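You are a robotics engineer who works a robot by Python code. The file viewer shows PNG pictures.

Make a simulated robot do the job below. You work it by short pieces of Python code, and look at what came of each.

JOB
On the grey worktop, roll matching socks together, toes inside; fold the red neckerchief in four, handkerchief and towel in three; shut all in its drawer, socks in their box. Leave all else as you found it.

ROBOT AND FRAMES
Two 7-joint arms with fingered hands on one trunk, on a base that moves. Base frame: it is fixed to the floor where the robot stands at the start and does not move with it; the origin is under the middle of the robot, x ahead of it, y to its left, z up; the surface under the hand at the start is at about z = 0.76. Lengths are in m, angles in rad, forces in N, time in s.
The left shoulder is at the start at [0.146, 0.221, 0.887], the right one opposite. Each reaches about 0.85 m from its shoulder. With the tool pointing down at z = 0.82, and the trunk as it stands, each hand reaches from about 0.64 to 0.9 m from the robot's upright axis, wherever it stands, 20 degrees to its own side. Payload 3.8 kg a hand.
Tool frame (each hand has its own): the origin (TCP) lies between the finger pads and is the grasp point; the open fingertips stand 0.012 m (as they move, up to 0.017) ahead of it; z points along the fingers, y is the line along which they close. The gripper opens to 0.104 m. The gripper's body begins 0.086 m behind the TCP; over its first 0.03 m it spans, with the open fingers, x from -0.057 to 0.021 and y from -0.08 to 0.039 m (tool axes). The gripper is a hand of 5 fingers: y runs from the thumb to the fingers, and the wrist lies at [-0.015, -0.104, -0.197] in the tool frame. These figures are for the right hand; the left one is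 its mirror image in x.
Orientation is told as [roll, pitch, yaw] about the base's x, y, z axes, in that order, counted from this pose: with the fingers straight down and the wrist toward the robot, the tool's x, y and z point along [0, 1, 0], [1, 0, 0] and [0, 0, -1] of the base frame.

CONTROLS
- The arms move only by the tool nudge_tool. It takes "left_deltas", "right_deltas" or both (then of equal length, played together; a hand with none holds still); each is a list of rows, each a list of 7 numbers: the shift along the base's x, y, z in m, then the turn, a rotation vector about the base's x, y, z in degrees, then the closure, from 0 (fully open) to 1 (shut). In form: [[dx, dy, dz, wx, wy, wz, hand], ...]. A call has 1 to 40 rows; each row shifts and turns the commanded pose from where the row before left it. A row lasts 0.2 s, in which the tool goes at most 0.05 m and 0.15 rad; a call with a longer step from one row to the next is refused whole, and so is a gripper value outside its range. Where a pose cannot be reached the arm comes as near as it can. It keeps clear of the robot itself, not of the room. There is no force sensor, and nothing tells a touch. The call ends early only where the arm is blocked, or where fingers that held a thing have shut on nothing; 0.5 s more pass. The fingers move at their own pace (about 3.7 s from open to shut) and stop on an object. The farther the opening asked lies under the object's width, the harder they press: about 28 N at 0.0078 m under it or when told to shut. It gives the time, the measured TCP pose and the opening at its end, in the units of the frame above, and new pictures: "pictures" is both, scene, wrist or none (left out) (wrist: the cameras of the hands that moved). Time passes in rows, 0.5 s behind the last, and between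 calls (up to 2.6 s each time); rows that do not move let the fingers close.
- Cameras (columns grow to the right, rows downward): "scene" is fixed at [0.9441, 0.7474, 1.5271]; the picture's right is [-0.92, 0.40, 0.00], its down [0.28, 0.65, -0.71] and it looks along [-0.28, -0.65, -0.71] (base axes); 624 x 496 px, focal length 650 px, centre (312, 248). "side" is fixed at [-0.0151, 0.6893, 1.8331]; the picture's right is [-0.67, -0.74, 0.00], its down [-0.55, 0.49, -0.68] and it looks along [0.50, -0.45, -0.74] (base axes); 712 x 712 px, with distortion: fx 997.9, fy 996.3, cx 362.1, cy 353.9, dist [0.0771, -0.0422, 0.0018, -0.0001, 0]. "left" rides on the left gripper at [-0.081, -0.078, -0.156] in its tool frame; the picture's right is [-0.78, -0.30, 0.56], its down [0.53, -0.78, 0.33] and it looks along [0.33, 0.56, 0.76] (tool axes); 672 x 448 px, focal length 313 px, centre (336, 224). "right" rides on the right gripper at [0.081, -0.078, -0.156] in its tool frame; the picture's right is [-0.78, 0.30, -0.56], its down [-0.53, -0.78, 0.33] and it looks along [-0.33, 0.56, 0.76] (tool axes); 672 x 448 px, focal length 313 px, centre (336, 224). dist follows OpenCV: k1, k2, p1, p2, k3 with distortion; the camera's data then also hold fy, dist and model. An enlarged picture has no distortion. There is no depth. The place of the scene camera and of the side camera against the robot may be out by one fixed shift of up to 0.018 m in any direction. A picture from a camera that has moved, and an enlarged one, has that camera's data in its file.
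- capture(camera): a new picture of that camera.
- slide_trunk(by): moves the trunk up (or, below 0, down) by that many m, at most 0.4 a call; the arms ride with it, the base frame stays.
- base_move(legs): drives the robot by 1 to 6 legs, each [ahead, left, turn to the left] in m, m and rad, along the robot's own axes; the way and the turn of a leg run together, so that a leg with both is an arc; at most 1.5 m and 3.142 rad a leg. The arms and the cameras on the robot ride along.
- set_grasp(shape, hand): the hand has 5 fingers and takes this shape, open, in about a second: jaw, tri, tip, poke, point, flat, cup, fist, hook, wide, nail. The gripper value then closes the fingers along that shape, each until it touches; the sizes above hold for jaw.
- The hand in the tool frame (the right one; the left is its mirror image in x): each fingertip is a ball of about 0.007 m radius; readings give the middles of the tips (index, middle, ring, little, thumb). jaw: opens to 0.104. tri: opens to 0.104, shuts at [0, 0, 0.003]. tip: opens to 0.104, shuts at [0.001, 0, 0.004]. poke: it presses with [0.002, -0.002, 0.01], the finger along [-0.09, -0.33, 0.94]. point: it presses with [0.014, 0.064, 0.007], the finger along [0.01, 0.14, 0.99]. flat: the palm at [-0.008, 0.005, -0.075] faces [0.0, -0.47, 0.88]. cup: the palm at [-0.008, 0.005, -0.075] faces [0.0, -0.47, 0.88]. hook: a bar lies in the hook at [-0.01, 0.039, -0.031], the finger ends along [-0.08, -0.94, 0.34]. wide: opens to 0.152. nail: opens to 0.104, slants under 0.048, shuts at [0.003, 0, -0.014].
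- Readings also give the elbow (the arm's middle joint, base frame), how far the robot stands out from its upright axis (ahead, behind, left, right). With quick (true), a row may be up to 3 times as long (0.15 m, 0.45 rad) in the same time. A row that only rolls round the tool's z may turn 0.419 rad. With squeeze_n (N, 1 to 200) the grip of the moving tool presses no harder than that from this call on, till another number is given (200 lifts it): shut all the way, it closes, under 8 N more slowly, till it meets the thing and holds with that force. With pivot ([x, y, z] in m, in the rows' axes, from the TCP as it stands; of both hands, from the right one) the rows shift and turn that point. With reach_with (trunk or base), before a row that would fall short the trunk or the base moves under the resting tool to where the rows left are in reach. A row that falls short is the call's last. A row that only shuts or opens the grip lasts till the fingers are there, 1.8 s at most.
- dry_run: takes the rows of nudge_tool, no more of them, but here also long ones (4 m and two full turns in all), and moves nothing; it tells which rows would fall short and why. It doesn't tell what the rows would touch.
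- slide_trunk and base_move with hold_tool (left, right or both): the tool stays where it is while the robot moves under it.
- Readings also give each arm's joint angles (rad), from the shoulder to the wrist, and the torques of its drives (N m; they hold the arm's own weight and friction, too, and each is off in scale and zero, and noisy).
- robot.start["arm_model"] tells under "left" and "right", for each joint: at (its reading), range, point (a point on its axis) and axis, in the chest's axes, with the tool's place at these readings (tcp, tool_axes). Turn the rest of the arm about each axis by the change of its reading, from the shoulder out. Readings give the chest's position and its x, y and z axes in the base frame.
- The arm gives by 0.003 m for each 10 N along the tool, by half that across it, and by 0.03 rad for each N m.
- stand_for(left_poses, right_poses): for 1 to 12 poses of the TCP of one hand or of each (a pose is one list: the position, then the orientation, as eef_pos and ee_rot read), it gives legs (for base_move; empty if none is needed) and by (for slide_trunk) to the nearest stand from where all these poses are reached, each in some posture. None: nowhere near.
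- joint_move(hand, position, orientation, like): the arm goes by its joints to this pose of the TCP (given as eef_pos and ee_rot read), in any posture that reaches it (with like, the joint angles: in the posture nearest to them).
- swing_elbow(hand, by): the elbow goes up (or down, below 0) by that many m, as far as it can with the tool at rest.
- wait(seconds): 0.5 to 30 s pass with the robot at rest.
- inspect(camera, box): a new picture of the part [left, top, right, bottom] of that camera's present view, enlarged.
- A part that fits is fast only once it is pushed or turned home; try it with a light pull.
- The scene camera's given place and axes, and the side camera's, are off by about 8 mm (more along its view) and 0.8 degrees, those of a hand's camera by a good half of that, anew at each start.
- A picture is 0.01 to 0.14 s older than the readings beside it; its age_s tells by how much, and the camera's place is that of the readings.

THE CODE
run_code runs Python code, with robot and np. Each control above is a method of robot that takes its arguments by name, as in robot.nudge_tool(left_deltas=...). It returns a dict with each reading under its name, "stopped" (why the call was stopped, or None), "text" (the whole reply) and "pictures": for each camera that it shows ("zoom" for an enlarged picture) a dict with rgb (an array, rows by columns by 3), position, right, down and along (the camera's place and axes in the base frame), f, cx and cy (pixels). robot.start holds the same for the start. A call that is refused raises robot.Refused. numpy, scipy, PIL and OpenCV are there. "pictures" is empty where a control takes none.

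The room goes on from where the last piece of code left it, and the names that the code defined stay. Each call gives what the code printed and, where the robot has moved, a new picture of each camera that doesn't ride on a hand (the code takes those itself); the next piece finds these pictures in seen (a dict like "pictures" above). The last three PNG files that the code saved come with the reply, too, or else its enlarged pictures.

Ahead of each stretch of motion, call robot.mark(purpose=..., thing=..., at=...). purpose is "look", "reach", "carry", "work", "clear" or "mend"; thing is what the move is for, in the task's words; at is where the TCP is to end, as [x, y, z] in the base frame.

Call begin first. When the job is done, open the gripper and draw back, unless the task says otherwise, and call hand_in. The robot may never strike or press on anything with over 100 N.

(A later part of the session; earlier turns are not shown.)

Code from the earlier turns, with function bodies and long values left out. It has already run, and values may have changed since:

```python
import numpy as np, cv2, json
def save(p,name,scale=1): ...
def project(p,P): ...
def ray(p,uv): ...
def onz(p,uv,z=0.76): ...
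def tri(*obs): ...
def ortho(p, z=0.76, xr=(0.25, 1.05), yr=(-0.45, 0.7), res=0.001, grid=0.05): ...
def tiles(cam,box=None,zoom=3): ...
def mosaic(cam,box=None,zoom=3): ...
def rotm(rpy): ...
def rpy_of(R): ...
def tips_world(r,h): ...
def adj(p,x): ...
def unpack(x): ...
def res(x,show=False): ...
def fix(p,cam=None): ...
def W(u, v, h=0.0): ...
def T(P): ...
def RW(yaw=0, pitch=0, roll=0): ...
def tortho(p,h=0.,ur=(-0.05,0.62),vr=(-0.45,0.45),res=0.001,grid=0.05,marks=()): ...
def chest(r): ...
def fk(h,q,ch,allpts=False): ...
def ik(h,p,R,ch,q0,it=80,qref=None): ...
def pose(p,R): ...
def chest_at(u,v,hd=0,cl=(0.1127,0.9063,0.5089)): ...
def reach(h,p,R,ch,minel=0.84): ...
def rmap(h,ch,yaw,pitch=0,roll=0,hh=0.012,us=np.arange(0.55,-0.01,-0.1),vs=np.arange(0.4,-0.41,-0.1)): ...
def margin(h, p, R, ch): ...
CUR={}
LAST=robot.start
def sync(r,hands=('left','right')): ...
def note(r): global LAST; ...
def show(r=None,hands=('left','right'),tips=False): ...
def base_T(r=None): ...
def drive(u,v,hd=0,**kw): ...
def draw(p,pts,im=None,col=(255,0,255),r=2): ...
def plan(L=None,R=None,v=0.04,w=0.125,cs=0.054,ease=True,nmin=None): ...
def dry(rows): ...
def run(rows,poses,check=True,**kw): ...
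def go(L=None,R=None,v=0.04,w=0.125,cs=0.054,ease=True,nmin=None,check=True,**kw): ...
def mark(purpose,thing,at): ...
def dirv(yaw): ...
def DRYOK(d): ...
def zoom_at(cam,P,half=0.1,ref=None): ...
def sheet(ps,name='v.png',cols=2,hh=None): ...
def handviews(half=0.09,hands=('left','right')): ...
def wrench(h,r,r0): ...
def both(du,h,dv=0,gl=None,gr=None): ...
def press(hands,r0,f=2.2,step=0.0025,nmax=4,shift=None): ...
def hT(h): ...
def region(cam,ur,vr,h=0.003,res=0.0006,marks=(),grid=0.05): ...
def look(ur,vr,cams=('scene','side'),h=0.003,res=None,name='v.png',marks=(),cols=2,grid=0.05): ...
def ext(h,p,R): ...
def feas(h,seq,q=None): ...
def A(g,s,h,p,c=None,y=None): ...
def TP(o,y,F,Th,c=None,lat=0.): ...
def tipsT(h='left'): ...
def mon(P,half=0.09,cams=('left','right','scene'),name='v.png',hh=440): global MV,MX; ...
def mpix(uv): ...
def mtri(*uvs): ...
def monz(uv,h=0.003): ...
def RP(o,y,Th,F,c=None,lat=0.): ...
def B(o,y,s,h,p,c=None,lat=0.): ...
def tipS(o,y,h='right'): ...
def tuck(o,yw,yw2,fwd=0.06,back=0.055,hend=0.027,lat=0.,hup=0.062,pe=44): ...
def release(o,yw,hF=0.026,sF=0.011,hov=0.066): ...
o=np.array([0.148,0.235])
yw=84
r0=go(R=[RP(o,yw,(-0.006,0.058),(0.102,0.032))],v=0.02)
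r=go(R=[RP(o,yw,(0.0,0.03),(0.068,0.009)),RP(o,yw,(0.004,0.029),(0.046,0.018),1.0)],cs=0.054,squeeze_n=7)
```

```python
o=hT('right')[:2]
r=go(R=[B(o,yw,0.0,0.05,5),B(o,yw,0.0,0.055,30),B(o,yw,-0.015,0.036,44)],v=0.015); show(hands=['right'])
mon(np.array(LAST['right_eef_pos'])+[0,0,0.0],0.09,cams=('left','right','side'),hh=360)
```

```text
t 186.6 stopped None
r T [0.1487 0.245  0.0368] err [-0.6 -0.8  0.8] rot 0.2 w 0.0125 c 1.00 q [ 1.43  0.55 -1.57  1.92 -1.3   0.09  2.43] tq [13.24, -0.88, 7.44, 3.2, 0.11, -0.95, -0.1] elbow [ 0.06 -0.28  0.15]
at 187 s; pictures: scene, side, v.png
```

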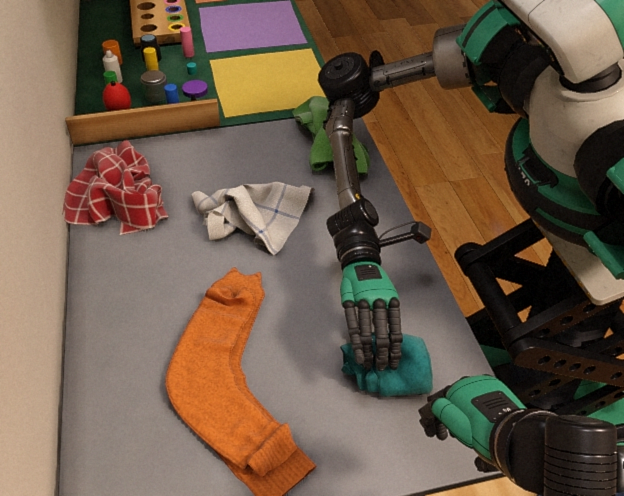

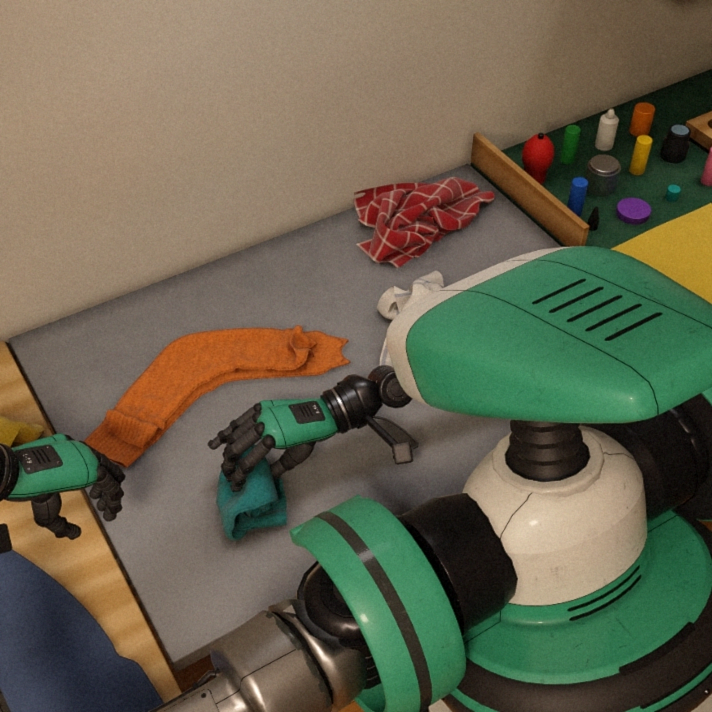

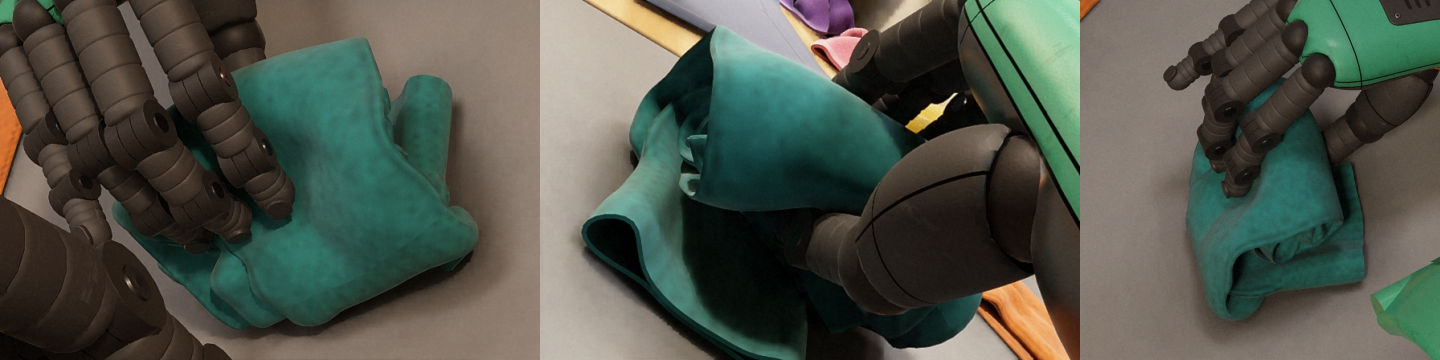

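```python
o=hT('right')[:2]; print(tipS(o,yw))
r=go(R=[RP(o,yw,(-0.036,0.022),(0.0,0.044)),RP(o,yw,(-0.066,0.022),(-0.014,0.04)),RP(o,yw,(-0.07,0.06),(-0.005,0.075)),(W(0.24,0.11,0.09),RW(72,1),0.42)],v=[0.012,0.012,0.02,0.04]); show(hands=['right'])
mon(W(*o,0.02),0.085,cams=('left','scene','side'),hh=360)
look((0.25,0.5),(-0.06,0.42),cams=('scene','side'),name='v2.png',h=0.005)
```

```text
[(0.011, 0.008, 0.042), (0.011, -0.011, 0.043), (0.005, -0.028, 0.042), (0.021, -0.043, 0.076), (-0.011, 0.0, 0.023)]
t 190.6 stopped None
r T [0.2391 0.1096 0.0906] err [-1.  -0.3  0.6] rot 0.3 w 0.0597 c 0.42 q [ 2.58  0.36 -2.31  1.8  -0.62  0.45  2.66] tq [15.59, 1.17, 5.54, -3.94, 0.03, -0.77, -0.03] elbow [ 0.05 -0.24  0.43]
at 191 s; pictures: scene, side, v.png, v2.png
```

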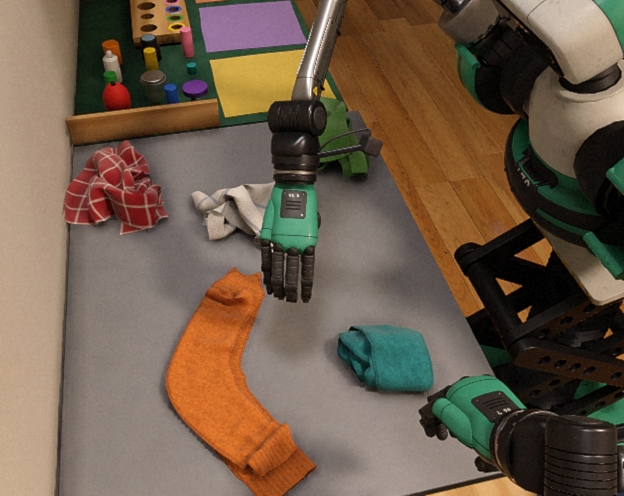

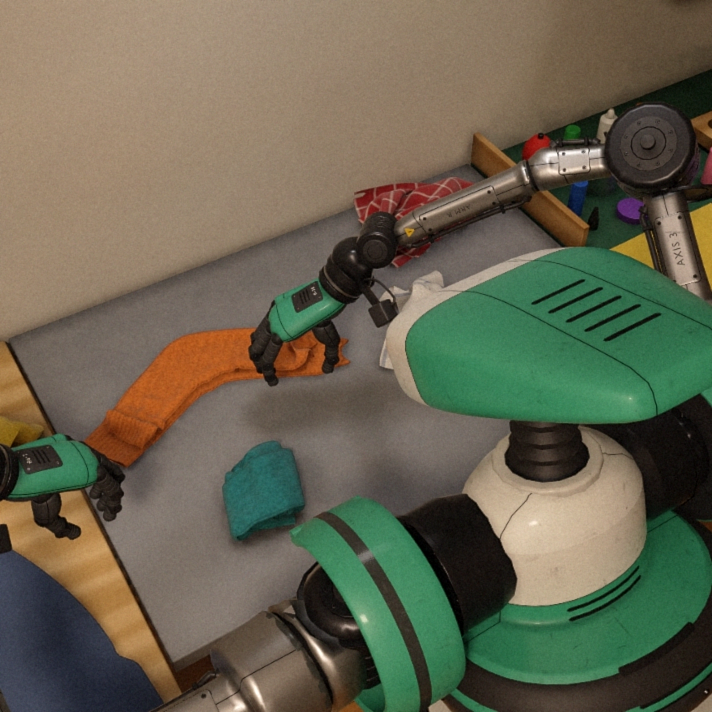

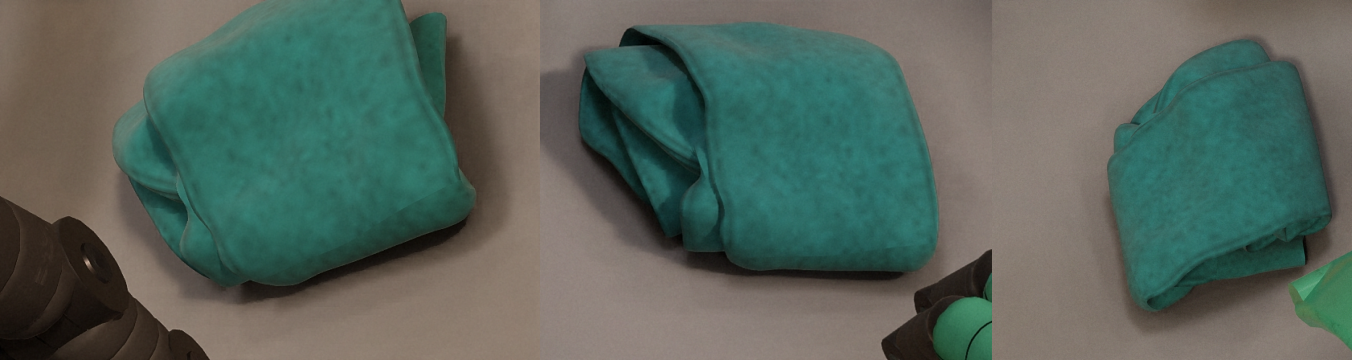

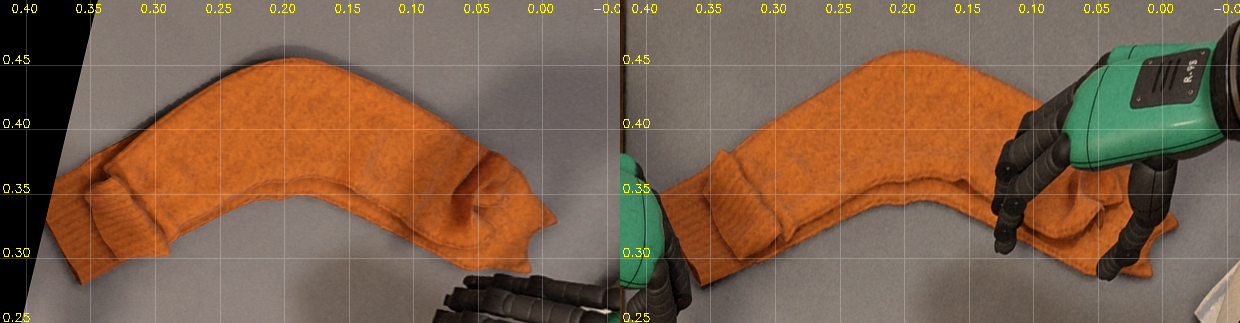

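```python
fr=np.array([0.346,0.036]); fl=np.array([0.327,0.328])
pr=fr-0.012*dirv(68)+0.008*dirv(158); pl=fl-0.012*dirv(-62)-0.008*dirv(28)
mark('work','smooth the upper orange sock flat',W(*pr,0.015))
r0=go(R=[(W(pr[0]-0.02,pr[1]+0.005,0.065),RW(68,8),0.88),(W(*pr,0.04),)],L=[(W(pl[0]-0.02,pl[1]+0.005,0.065),RW(-62,8),0.88),(W(*pl,0.04),)],v=[0.04,0.015]); show()
r=go(R=[(W(*pr,0.014),)],L=[(W(*pl,0.0135),)],v=0.01,check=False); print(wrench('left',r,r0),wrench('right',r,r0)); show()
sheet(handviews(0.09),hh=360)
```

```text
t 194.1 stopped None
l T [0.3138 0.3346 0.0416] err [-0.5 -0.2  1.6] rot 0.2 w 0.0137 c 0.88 q [ 1.69  1.2  -1.44  1.56  2.11 -0.98 -0.93] tq [14.04, 0.76, 8.9, -0.83, 0.39, 0.56, 0.08] elbow [-0.05  0.54  0.24]
r T [0.3332 0.0273 0.0407] err [-1.  -0.4  0.7] rot 0.2 w 0.0129 c 0.88 q [ 2.27  0.58 -2.23  1.56 -0.61  0.5   2.32] tq [17.33, 0.07, 7.18, -2.6, 0.26, -0.6, -0.09] elbow [ 0.06 -0.3   0.34]
[ 1.0195 -0.9586 -0.9784] [-0.0953 -0.2921  0.3921]
t 195.2 stopped None
l T [0.3141 0.3348 0.0151] err [-0.2  0.   1.6] rot 0.2 w 0.0137 c 0.88 q [ 1.63  1.18 -1.44  1.54  2.11 -0.93 -0.97] tq [14.48, 1.49, 9.0, -0.79, 0.33, 0.42, 0.07] elbow [-0.05  0.54  0.23]
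r T [0.3331 0.0277 0.0146] err [-1.   0.   0.6] rot 0.2 w 0.0129 c 0.88 q [ 2.21  0.57 -2.23  1.54 -0.61  0.46  2.28] tq [17.5, -0.43, 7.04, -2.51, 0.19, -0.59, -0.09] elbow [ 0.07 -0.3   0.33]
at 195 s; pictures: scene, side, v.png
```

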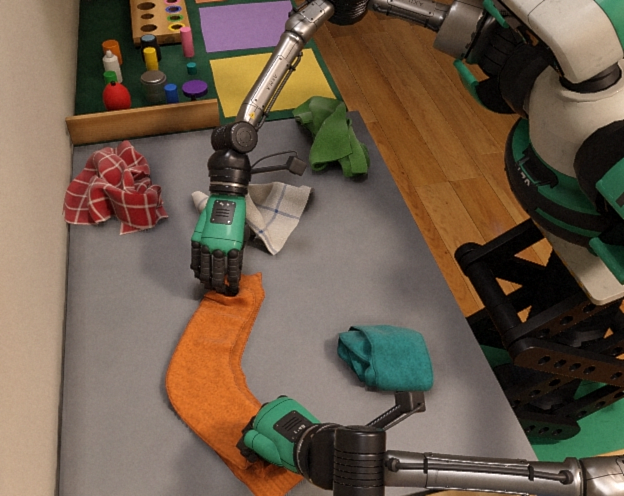

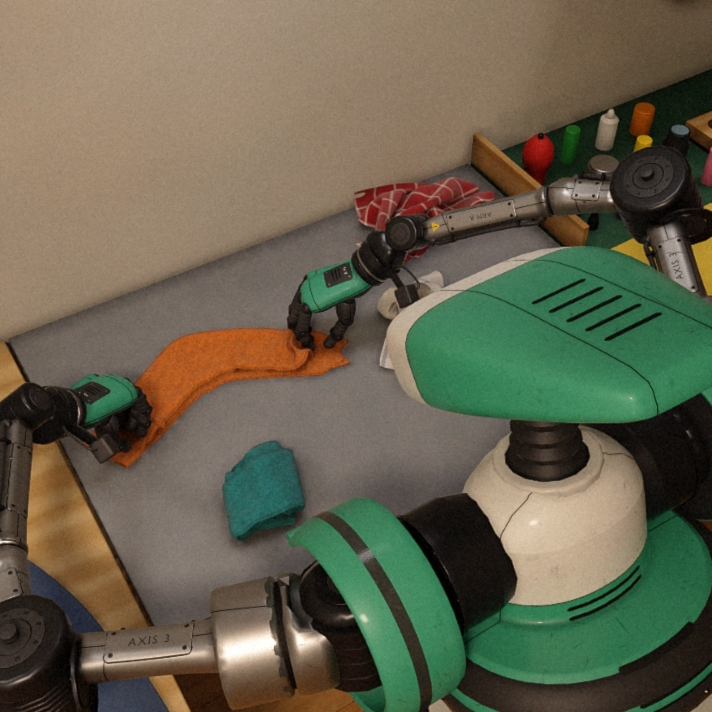

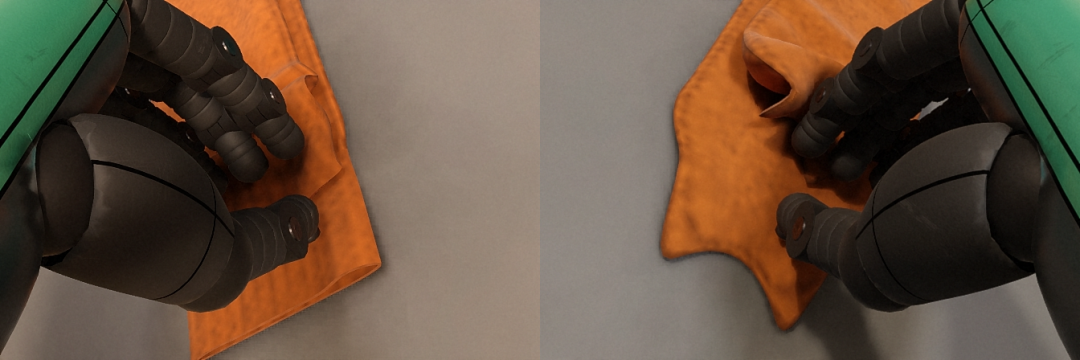

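```python
r=go(R=[(W(*pr,0.0112),RW(68,-5))],L=[(W(*pl,0.0105),RW(-62,-5))],v=0.01,check=False); F={h:wrench(h,r,r0)[2] for h in CUR}; print(F)
todo=[h for h in F if F[h]<1.8]
if todo: press(todo,r0,f=1.8,step=0.002,nmax=2)
hl=hT('left')[2]; hr=hT('right')[2]
r=go(R=[(W(*(pr-0.058*dirv(68)),hr),),(W(*(pr-0.06*dirv(68)),0.055),RW(70,1),0.6)],L=[(W(*(pl-0.055*dirv(-66)),hl),),(W(*(pl-0.06*dirv(-66)),0.06),RW(-70,3))],v=[0.014,0.025],check=False)
look((0.22,0.48),(-0.08,0.44),cams=('scene','side'),name='v2.png',h=0.005)
sheet(handviews(0.12),hh=360)
```

```text
{'left': np.float64(1.2456773544548234), 'right': np.float64(4.056088651433029)}
{'left': (np.float64(0.0085), 0.0137, np.float64(4.9))}
at 200 s; pictures: scene, side, v2.png, v.png
```

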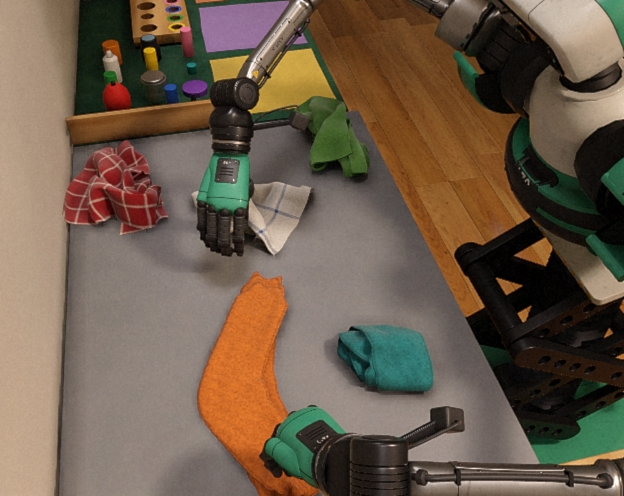

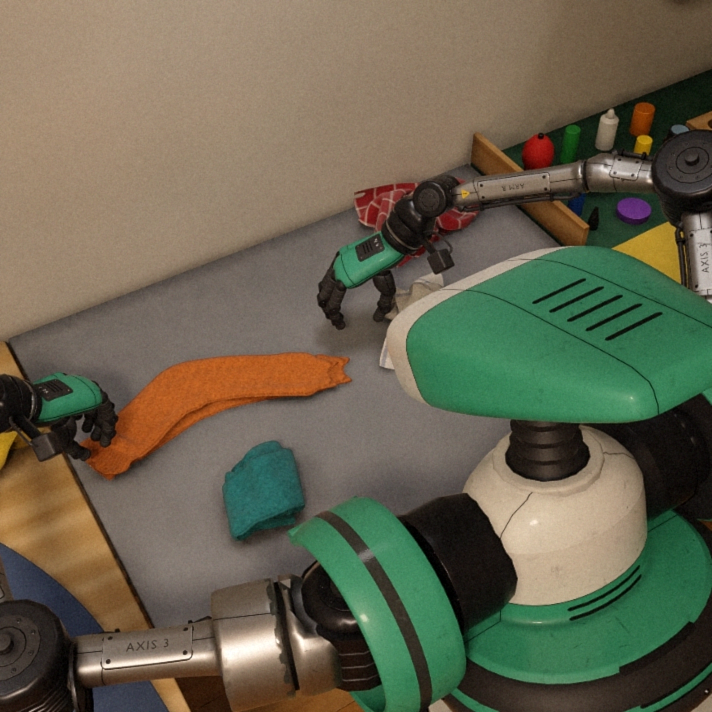

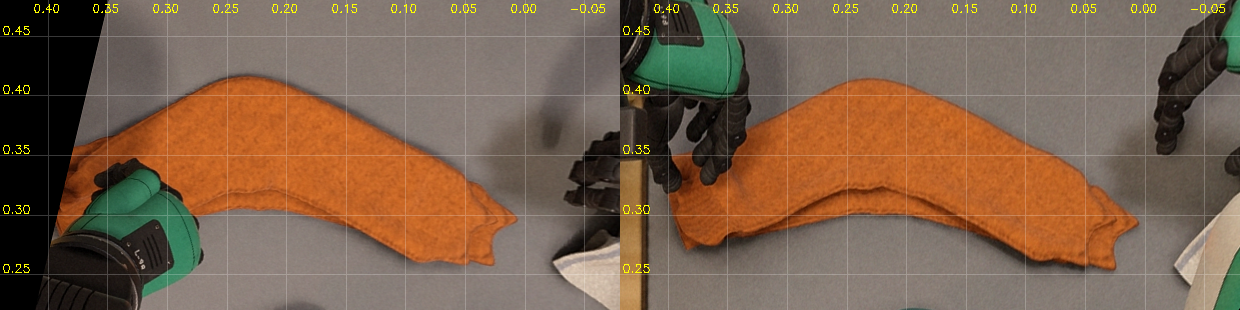

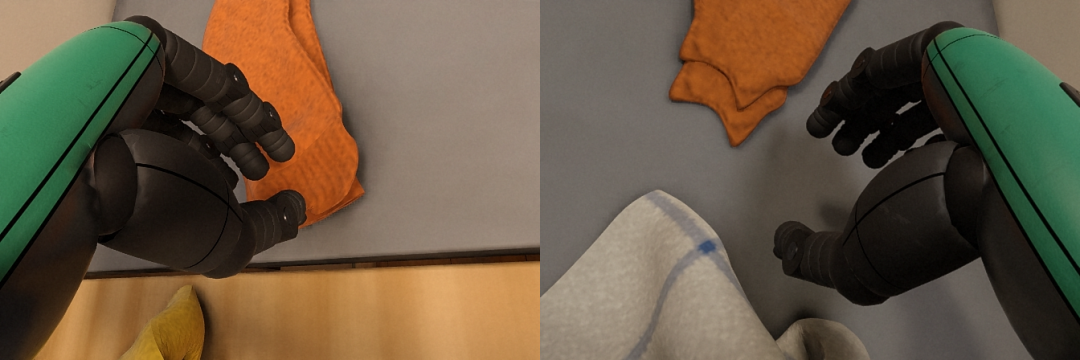

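```python
yw=66; o=np.array([0.2775,0.015])+0.031*dirv(yw)+0.003*dirv(yw+90)
mark('work','roll the orange socks from the toes',W(0.25,0.25,0.03))
r0=go(R=[B(o,yw,0.025,0.045,1,0.47),B(o,yw,0.035,0.026,1)],L=[(W(0.30,0.40,0.09),RW(-80,5),0.5),(W(0.29,0.41,0.1),RW(-85,5))],v=[0.035,0.015])
r=go(R=[B(o,yw,0.035,0.0112,1)],v=0.008,check=False); print(wrench('right',r,r0))
if wrench('right',r,r0)[2]<2: press(['right'],r0,f=2,step=0.002,nmax=2)
hr=hT('right')[2]
r=go(R=[B(o,yw,0.055,hr,1,0.88),(None,None,1.0)],cs=0.05,check=False,squeeze_n=12); show(hands=['right'])
if r['right_grip_width']>0.009:
    o=hT('right')[:2]
    r=go(R=tuck(o,yw,yw,fwd=0.035,back=0.048,hend=0.0235,hup=0.06,pe=40),v=0.015); show(hands=['right'])
mon(np.array(LAST['right_eef_pos'])-[0,0,0.005],0.08,cams=('left','right','side'),hh=360)
```

```text
[-1.7137 -1.4375  5.5732]
t 206.4 stopped None
r T [0.3086 0.0955 0.0126] err [-1.   0.9  1.4] rot 0.3 w 0.0141 c 1.00 q [ 2.32  0.32 -2.32  1.55 -0.73  0.41  2.65] tq [16.23, 0.83, 5.12, -3.04, -0.03, -0.48, -0.13] elbow [ 0.09 -0.23  0.36]
t 209.5 stopped None
r T [0.3033 0.0828 0.0239] err [-1.1  0.1  0.4] rot 0.1 w 0.0118 c 1.00 q [ 1.42  0.84 -1.44  1.76 -0.71  0.23  1.91] tq [14.55, 1.71, 8.11, 2.33, 0.25, -0.29, -0.09] elbow [ 0.02 -0.36  0.17]
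at 210 s; pictures: scene, side, v.png
```

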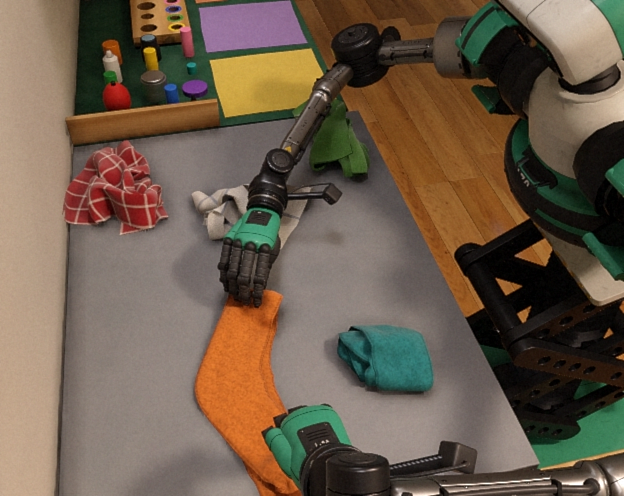

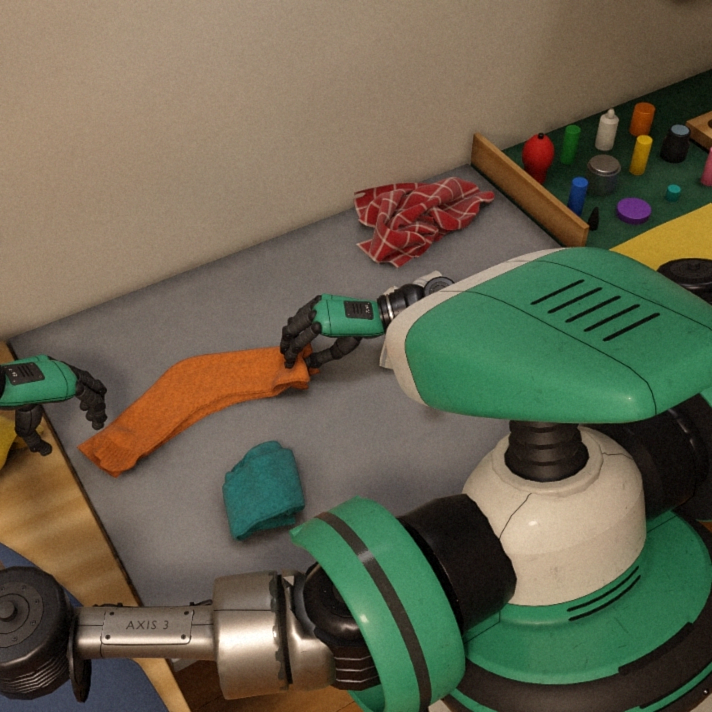

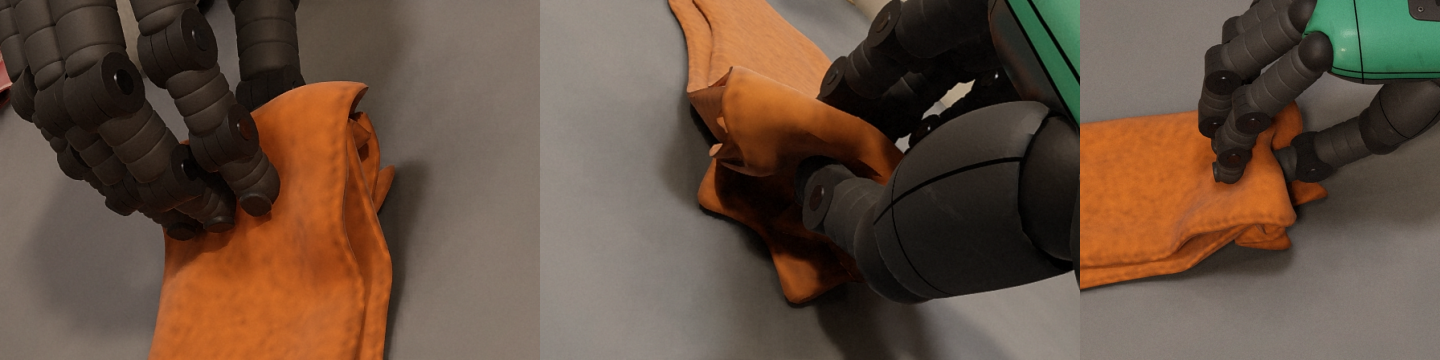

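```python
o=hT('right')[:2]
mark('mend','orange toe that did not tuck under',W(*o,0.025))
r=go(R=[B(o,yw,0.012,0.05,44),B(o,yw,0.035,0.068,50)],v=0.02); show(hands=['right'])
mon(np.array(LAST['right_eef_pos'])-[0,0,0.02],0.07,cams=('left','right','side'),hh=360)
```

```text
t 211.1 stopped None
r T [0.3177 0.115  0.0693] err [-0.9  0.2  1.3] rot 0.3 w 0.0076 c 1.00 q [ 1.27  0.73 -1.21  1.72 -0.65  0.25  1.76] tq [14.87, 1.53, 7.5, 3.55, 0.17, -0.33, -0.09] elbow [ 0.02 -0.33  0.13]
at 211 s; pictures: scene, side, v.png
```

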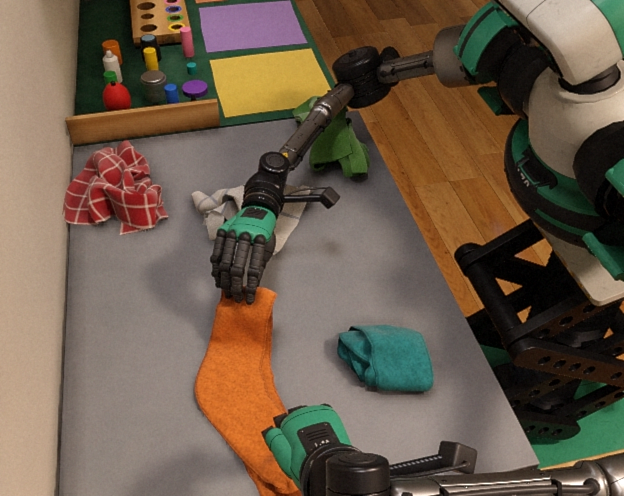

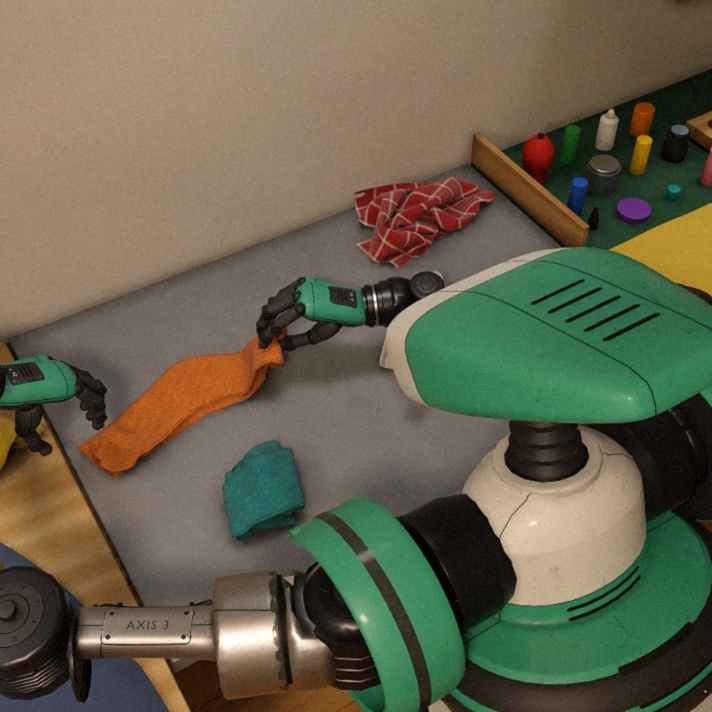

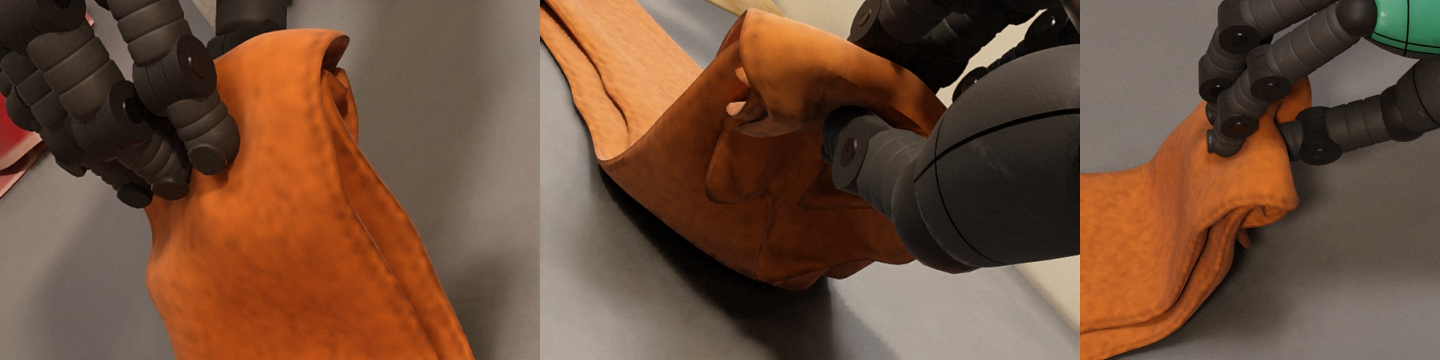

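```python
mark('work','roll the orange socks from the toes',W(0.25,0.25,0.03))
r=go(R=[B(o,yw,0.028,0.045,49),B(o,yw,0.008,0.03,45),B(o,yw,-0.018,0.0245,43)],v=0.012); show(hands=['right'])
mon(np.array(LAST['right_eef_pos'])-[0,0,0.005],0.07,cams=('left','right','side'),hh=360)
```

```text
t 213.5 stopped None
r T [0.2959 0.067  0.0257] err [-1.1  0.8  1.2] rot 0.2 w 0.0076 c 1.00 q [ 1.27  0.88 -1.29  1.79 -0.66  0.27  1.78] tq [14.44, 3.16, 7.51, 3.07, 0.18, -0.35, -0.05] elbow [-0.   -0.37  0.15]
at 214 s; pictures: scene, side, v.png
```

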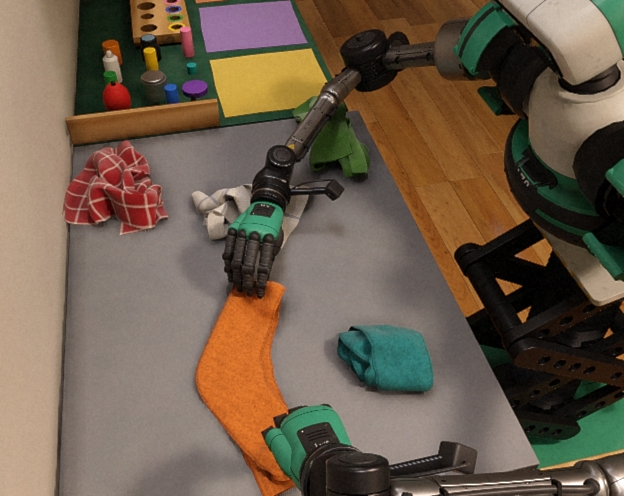

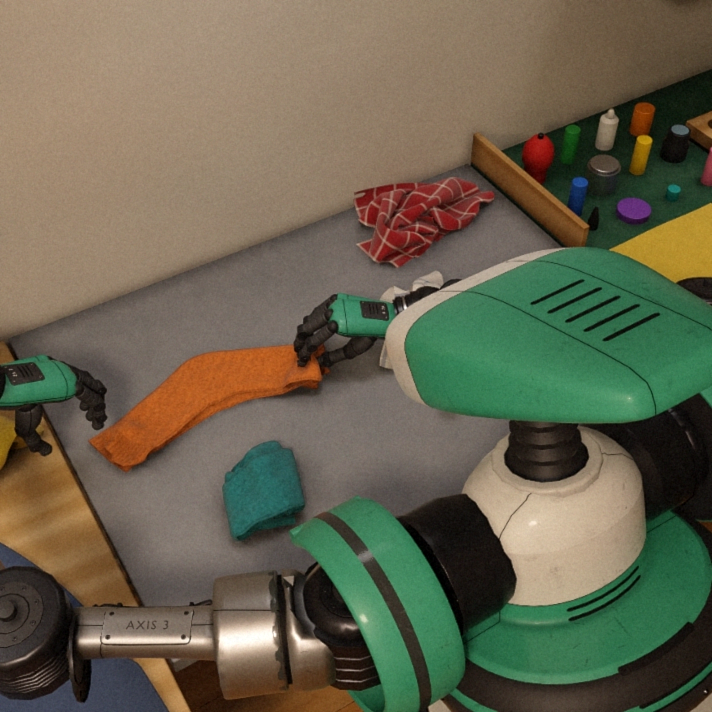

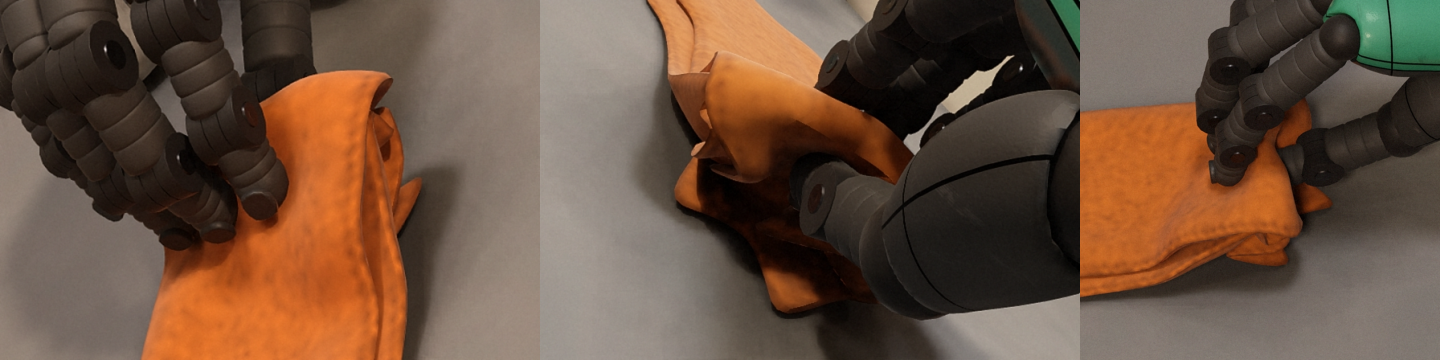

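```python
o=hT('right')[:2]; sF=0.011
r=go(R=[RP(o,yw,(sF-0.046,0.015),(sF-0.009,0.032)),RP(o,yw,(sF-0.068,0.015),(sF-0.018,0.022)),RP(o,yw,(sF-0.064,0.045),(sF,0.052)),RP(o,yw,(sF-0.05,0.06),(sF+0.04,0.05))],v=[0.012,0.012,0.02,0.02]); show(hands=['right'])
mon(W(*o,0.012),0.075,cams=('left','right','side'),hh=360)
look((0.22,0.42),(-0.02,0.24),cams=('side','right'),name='v2.png',h=0.01,res=0.0005)
```

```text
t 217.1 stopped None
r T [0.2984 0.0726 0.0588] err [-1.3  0.6  1.3] rot 0.4 w 0.0787 c 0.27 q [ 2.34  0.39 -2.16  1.56 -0.96  0.69  2.86] tq [16.75, 0.63, 6.65, -3.49, -0.04, -0.68, -0.11] elbow [ 0.08 -0.25  0.37]
at 217 s; pictures: scene, side, v.png, v2.png
```

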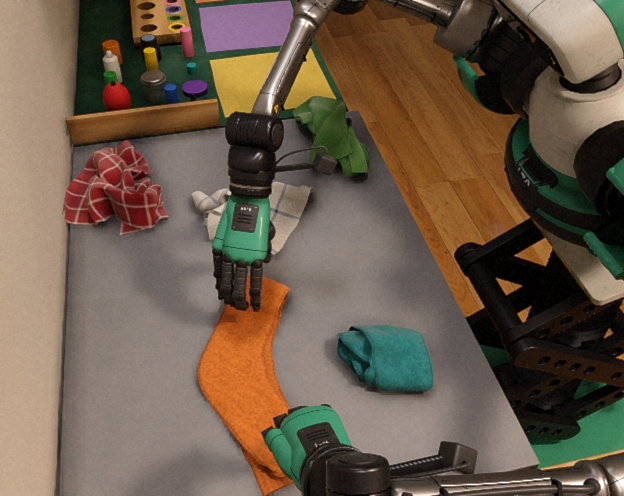

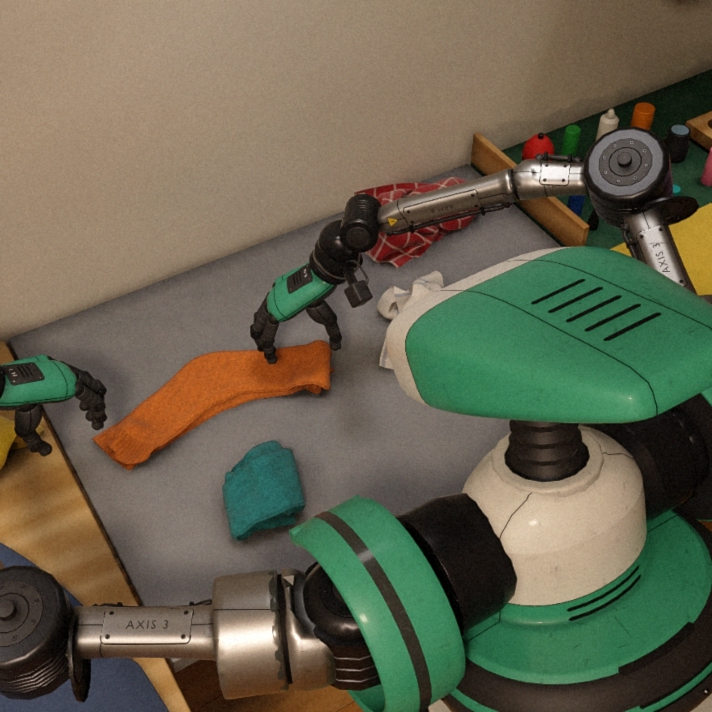

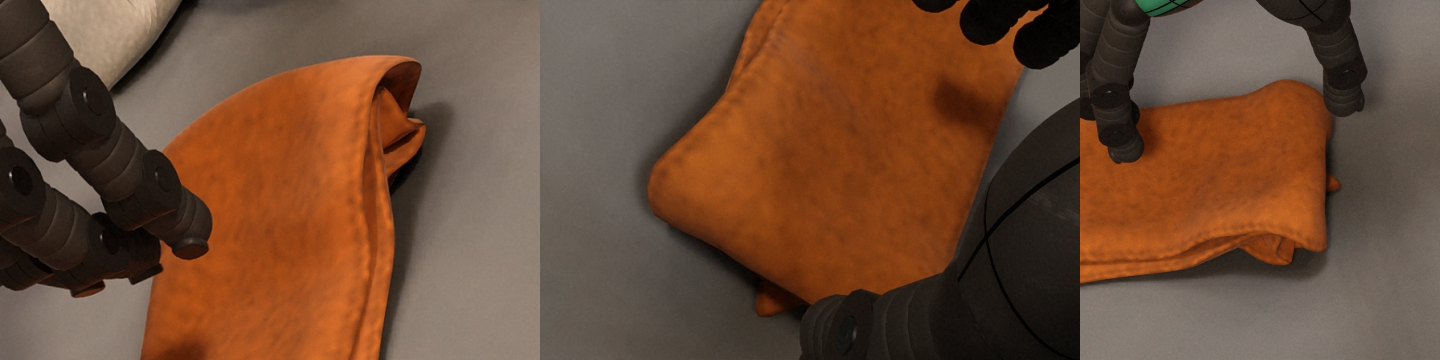

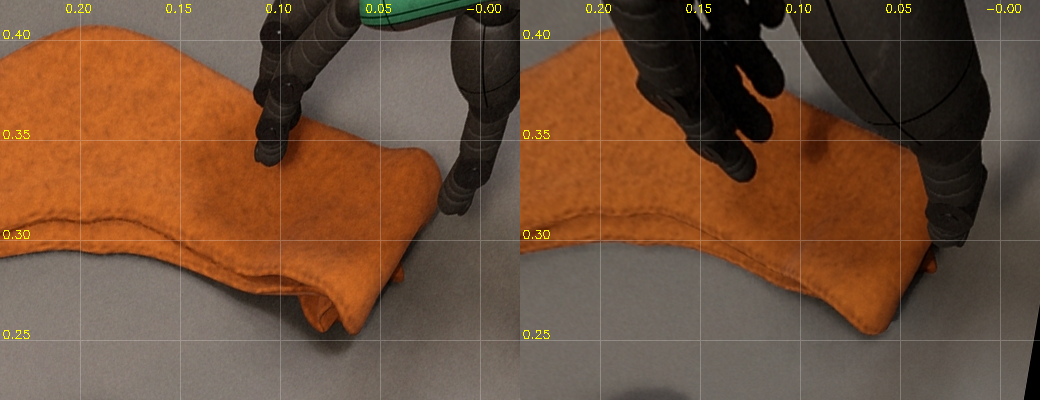

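```python
def tuck(o,yw,yw2,fwd=0.045,back=0.05,hend=0.026,lat=0.,hup=0.062,pe=44):
    ym=(yw+yw2)/2
    e=o+fwd*dirv(ym)+lat*dirv(ym+90)
    return [(W(*(o+0.3*(e-o)),0.05),RW(yw,12)),(W(*e,hup),RW(yw2,pe)),B(e,yw2,-0.1*back,hend+0.015,pe),B(e,yw2,-0.5*back,hend+0.004,pe),B(e,yw2,-back,hend,pe)]
def gather(o,yw,a,top,adv=0.03,sq=10,c=1.0):
    """o: middle of the roll's rear edge; a: where the fingers go ahead of it; top: thumb height"""
    r0=go(R=[RP(o,yw,(0.002,top+0.024),(a,0.031))],v=0.02)
    r=go(R=[RP(o,yw,(0.003,top),(a,0.0088))],v=0.011); print(wrench('right',r,r0).round(1),tipS(o,yw))
    r=go(R=[RP(o,yw,(0.011+0.8*adv,top-0.004),(0.054+0.8*adv+(a-0.07)/3,0.0098)),RP(o,yw,(0.016+adv,top-0.006),(0.048+adv,0.014),c)],cs=0.05,squeeze_n=sq); show(hands=['right']); return r
o=np.array([0.287,0.043]); yw=64
gather(o,yw,0.07,0.024,adv=0.02)
mon(np.array(LAST['right_eef_pos']),0.07,cams=('left','right','side'),hh=300,name='v0.png')
o=hT('right')[:2]
r=go(R=tuck(o,64,68,fwd=0.04,back=0.05,lat=0.005),v=0.015); show(hands=['right'])
mon(np.array(LAST['right_eef_pos'])-[0,0,0.005],0.07,cams=('left','right','side'),hh=300)
```

```text
[ 0.3 -0.3  4.3] [(0.069, 0.007, 0.009), (0.069, -0.01, 0.011), (0.072, -0.027, 0.011), (0.075, -0.042, 0.025), (0.002, 0.001, 0.026)]
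t 223.0 stopped None
r T [0.3085 0.0905 0.0197] err [-1.3  0.7  1.2] rot 0.2 w 0.0091 c 1.00 q [ 2.26  0.3  -2.19  1.47 -0.98  0.64  2.9 ] tq [17.38, 0.69, 6.34, -3.41, 0.07, -0.55, -0.09] elbow [ 0.09 -0.22  0.35]
t 226.3 stopped None
r T [0.3015 0.0829 0.0269] err [-1.3  0.8  0.9] rot 0.4 w 0.0068 c 1.00 q [ 1.2   0.8  -1.19  1.73 -0.8   0.34  1.86] tq [14.81, 2.05, 7.19, 3.1, 0.32, -0.26, -0.05] elbow [ 0.   -0.35  0.13]
at 227 s; pictures: scene, side, v0.png, v.png
```

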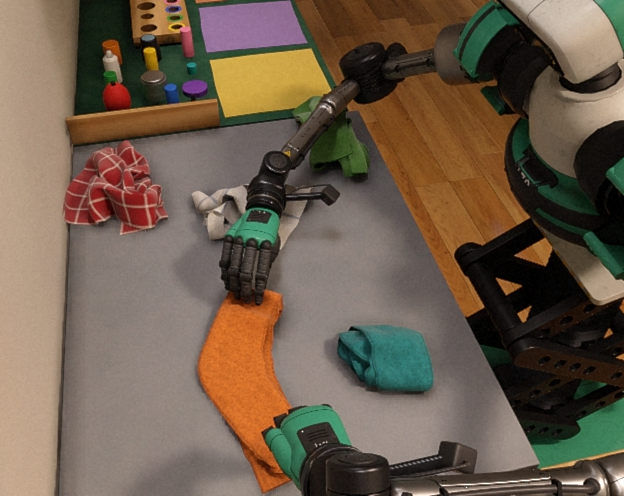

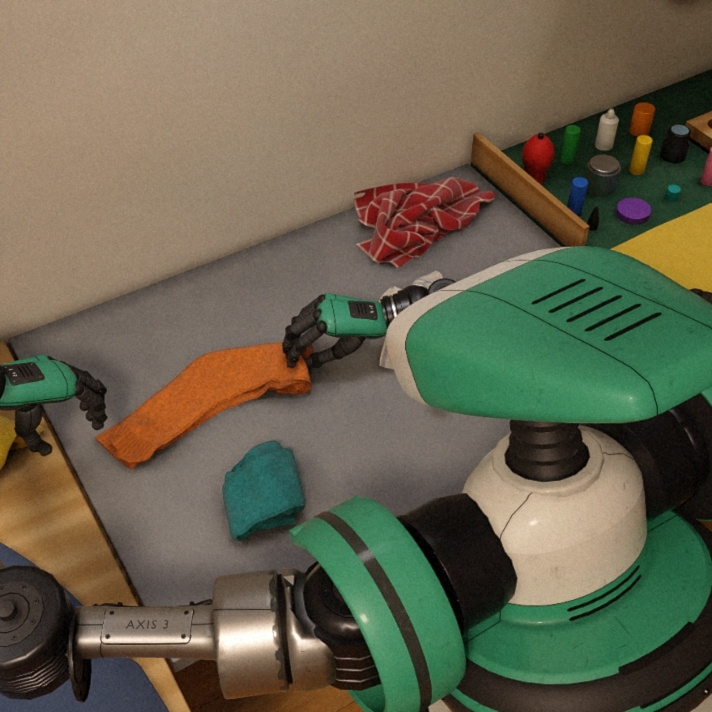

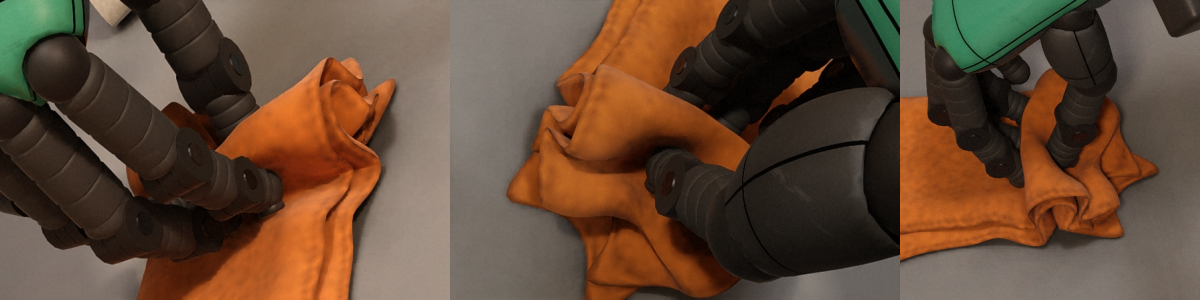

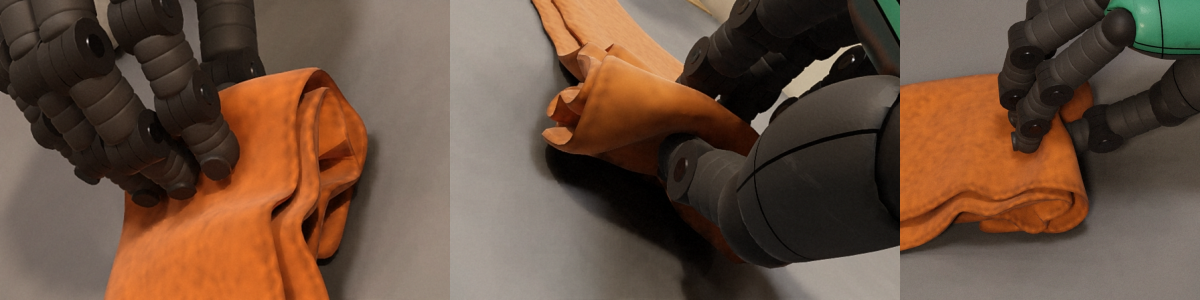

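```python
def release(o,yw,hF=0.026,sF=0.011,hov=0.064,hT_=0.012):
    return [RP(o,yw,(sF-0.046,hT_),(sF-0.009,hF+0.007)),RP(o,yw,(sF-0.068,hT_),(sF-0.019,hF)),RP(o,yw,(sF-0.064,0.045),(sF-0.0,0.054)),RP(o,yw,(sF-0.048,hov),(sF+0.042,hov-0.012))]
o=hT('right')[:2]; yw=68
r=go(R=release(o,yw,hF=0.022),v=[0.012,0.012,0.02,0.02]); show(hands=['right'])
mon(W(*o,0.012),0.075,cams=('left','right','side'),hh=330)
look((0.22,0.42),(0.0,0.26),cams=('side','right'),name='v2.png',h=0.01,res=0.00055)
```

```text
t 229.9 stopped None
r T [0.3048 0.0905 0.0616] err [-1.3  0.5  1.1] rot 0.2 w 0.0752 c 0.27 q [ 2.13  0.4  -1.88  1.47 -1.2   0.89  2.91] tq [18.06, 0.43, 7.21, -1.89, 0.0, -0.71, -0.05] elbow [ 0.09 -0.25  0.32]
at 230 s; pictures: scene, side, v.png, v2.png
```

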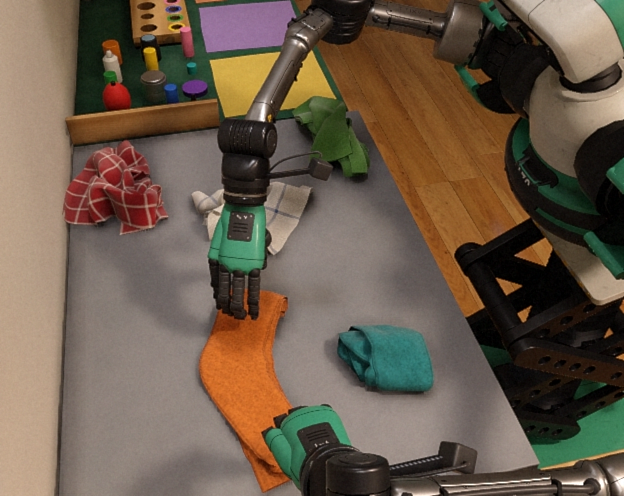

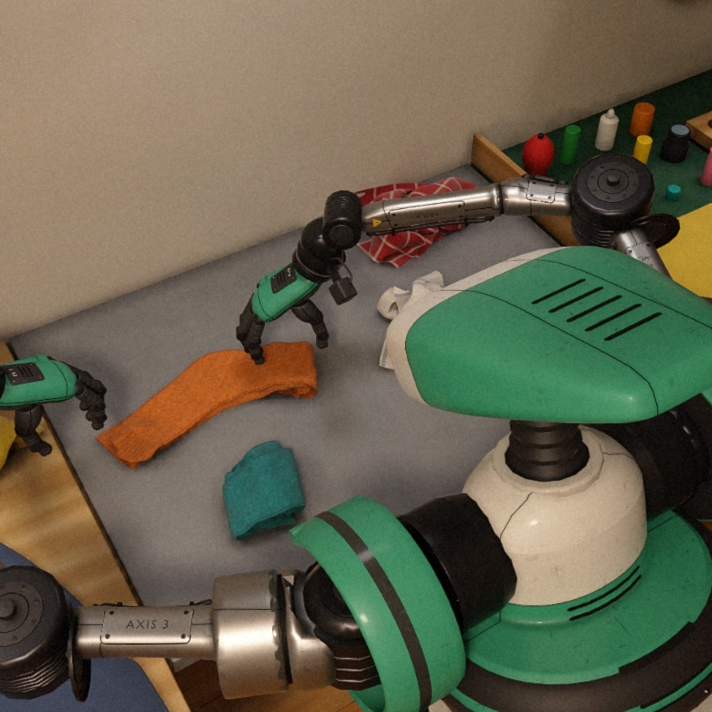

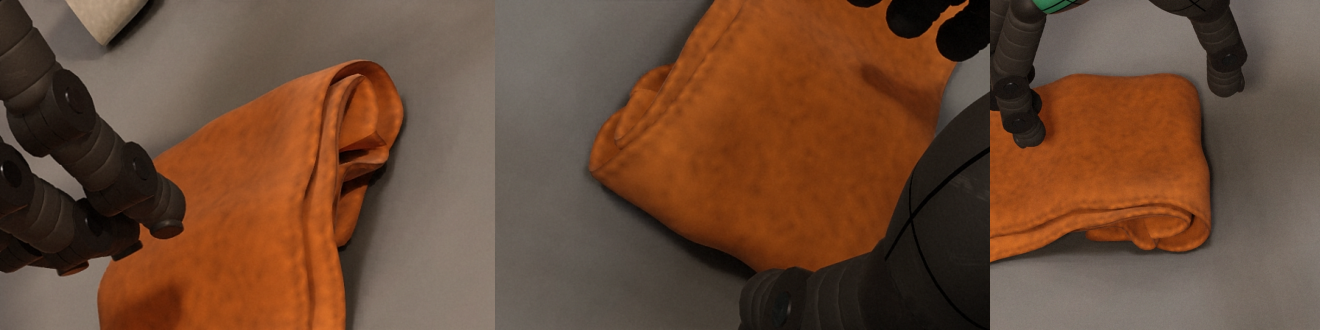

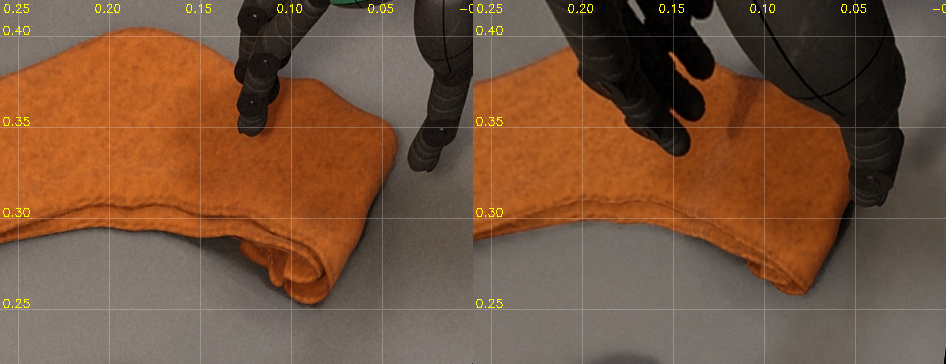

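```python
o=np.array([0.296,0.062]); yw=67
r0=go(R=[RP(o,yw,(0.008,0.04),(0.088,0.031))],v=0.02)
r=go(R=[RP(o,yw,(0.008,0.0135),(0.088,0.0075))],v=0.01,check=False); print(wrench('right',r,r0),tipS(o,yw))
r=go(R=[RP(o,yw,(0.052,0.0115),(0.083,0.0075)),(None,None,1.0)],cs=0.05,check=False,squeeze_n=10); show(hands=['right'])
mon(np.array(LAST['right_eef_pos']),0.07,cams=('left','right','side'),hh=300,name='v0.png')
if r['right_grip_width']>0.013:
    o=hT('right')[:2]
    r=go(R=tuck(o,67,72,fwd=0.03,back=0.055,lat=0.01,hend=0.025),v=0.015); show(hands=['right'])
    mon(np.array(LAST['right_eef_pos'])-[0,0,0.005],0.07,cams=('left','right','side'),hh=300)
```

```text
[0.2229 0.6964 2.7237] [(0.088, 0.007, 0.009), (0.087, -0.01, 0.009), (0.089, -0.028, 0.012), (0.089, -0.041, 0.026), (0.009, 0.001, 0.016)]
t 235.2 stopped None
r T [0.3216 0.1258 0.0147] err [-0.7  1.4  2.7] rot 0.1 w 0.0179 c 1.00 q [ 2.03  0.26 -1.9   1.31 -1.23  0.82  2.92] tq [16.77, 0.38, 5.69, -1.66, -0.05, -0.22, -0.11] elbow [ 0.11 -0.21  0.29]
t 238.3 stopped None
r T [0.3059 0.1043 0.0267] err [-0.7  0.6  1.7] rot 0.3 w 0.0137 c 1.00 q [ 1.17  0.7  -1.12  1.63 -0.86  0.45  1.87] tq [14.74, 1.19, 7.49, 3.7, 0.54, -0.3, -0.12] elbow [ 0.01 -0.33  0.11]
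at 239 s; pictures: scene, side, v0.png, v.png
```

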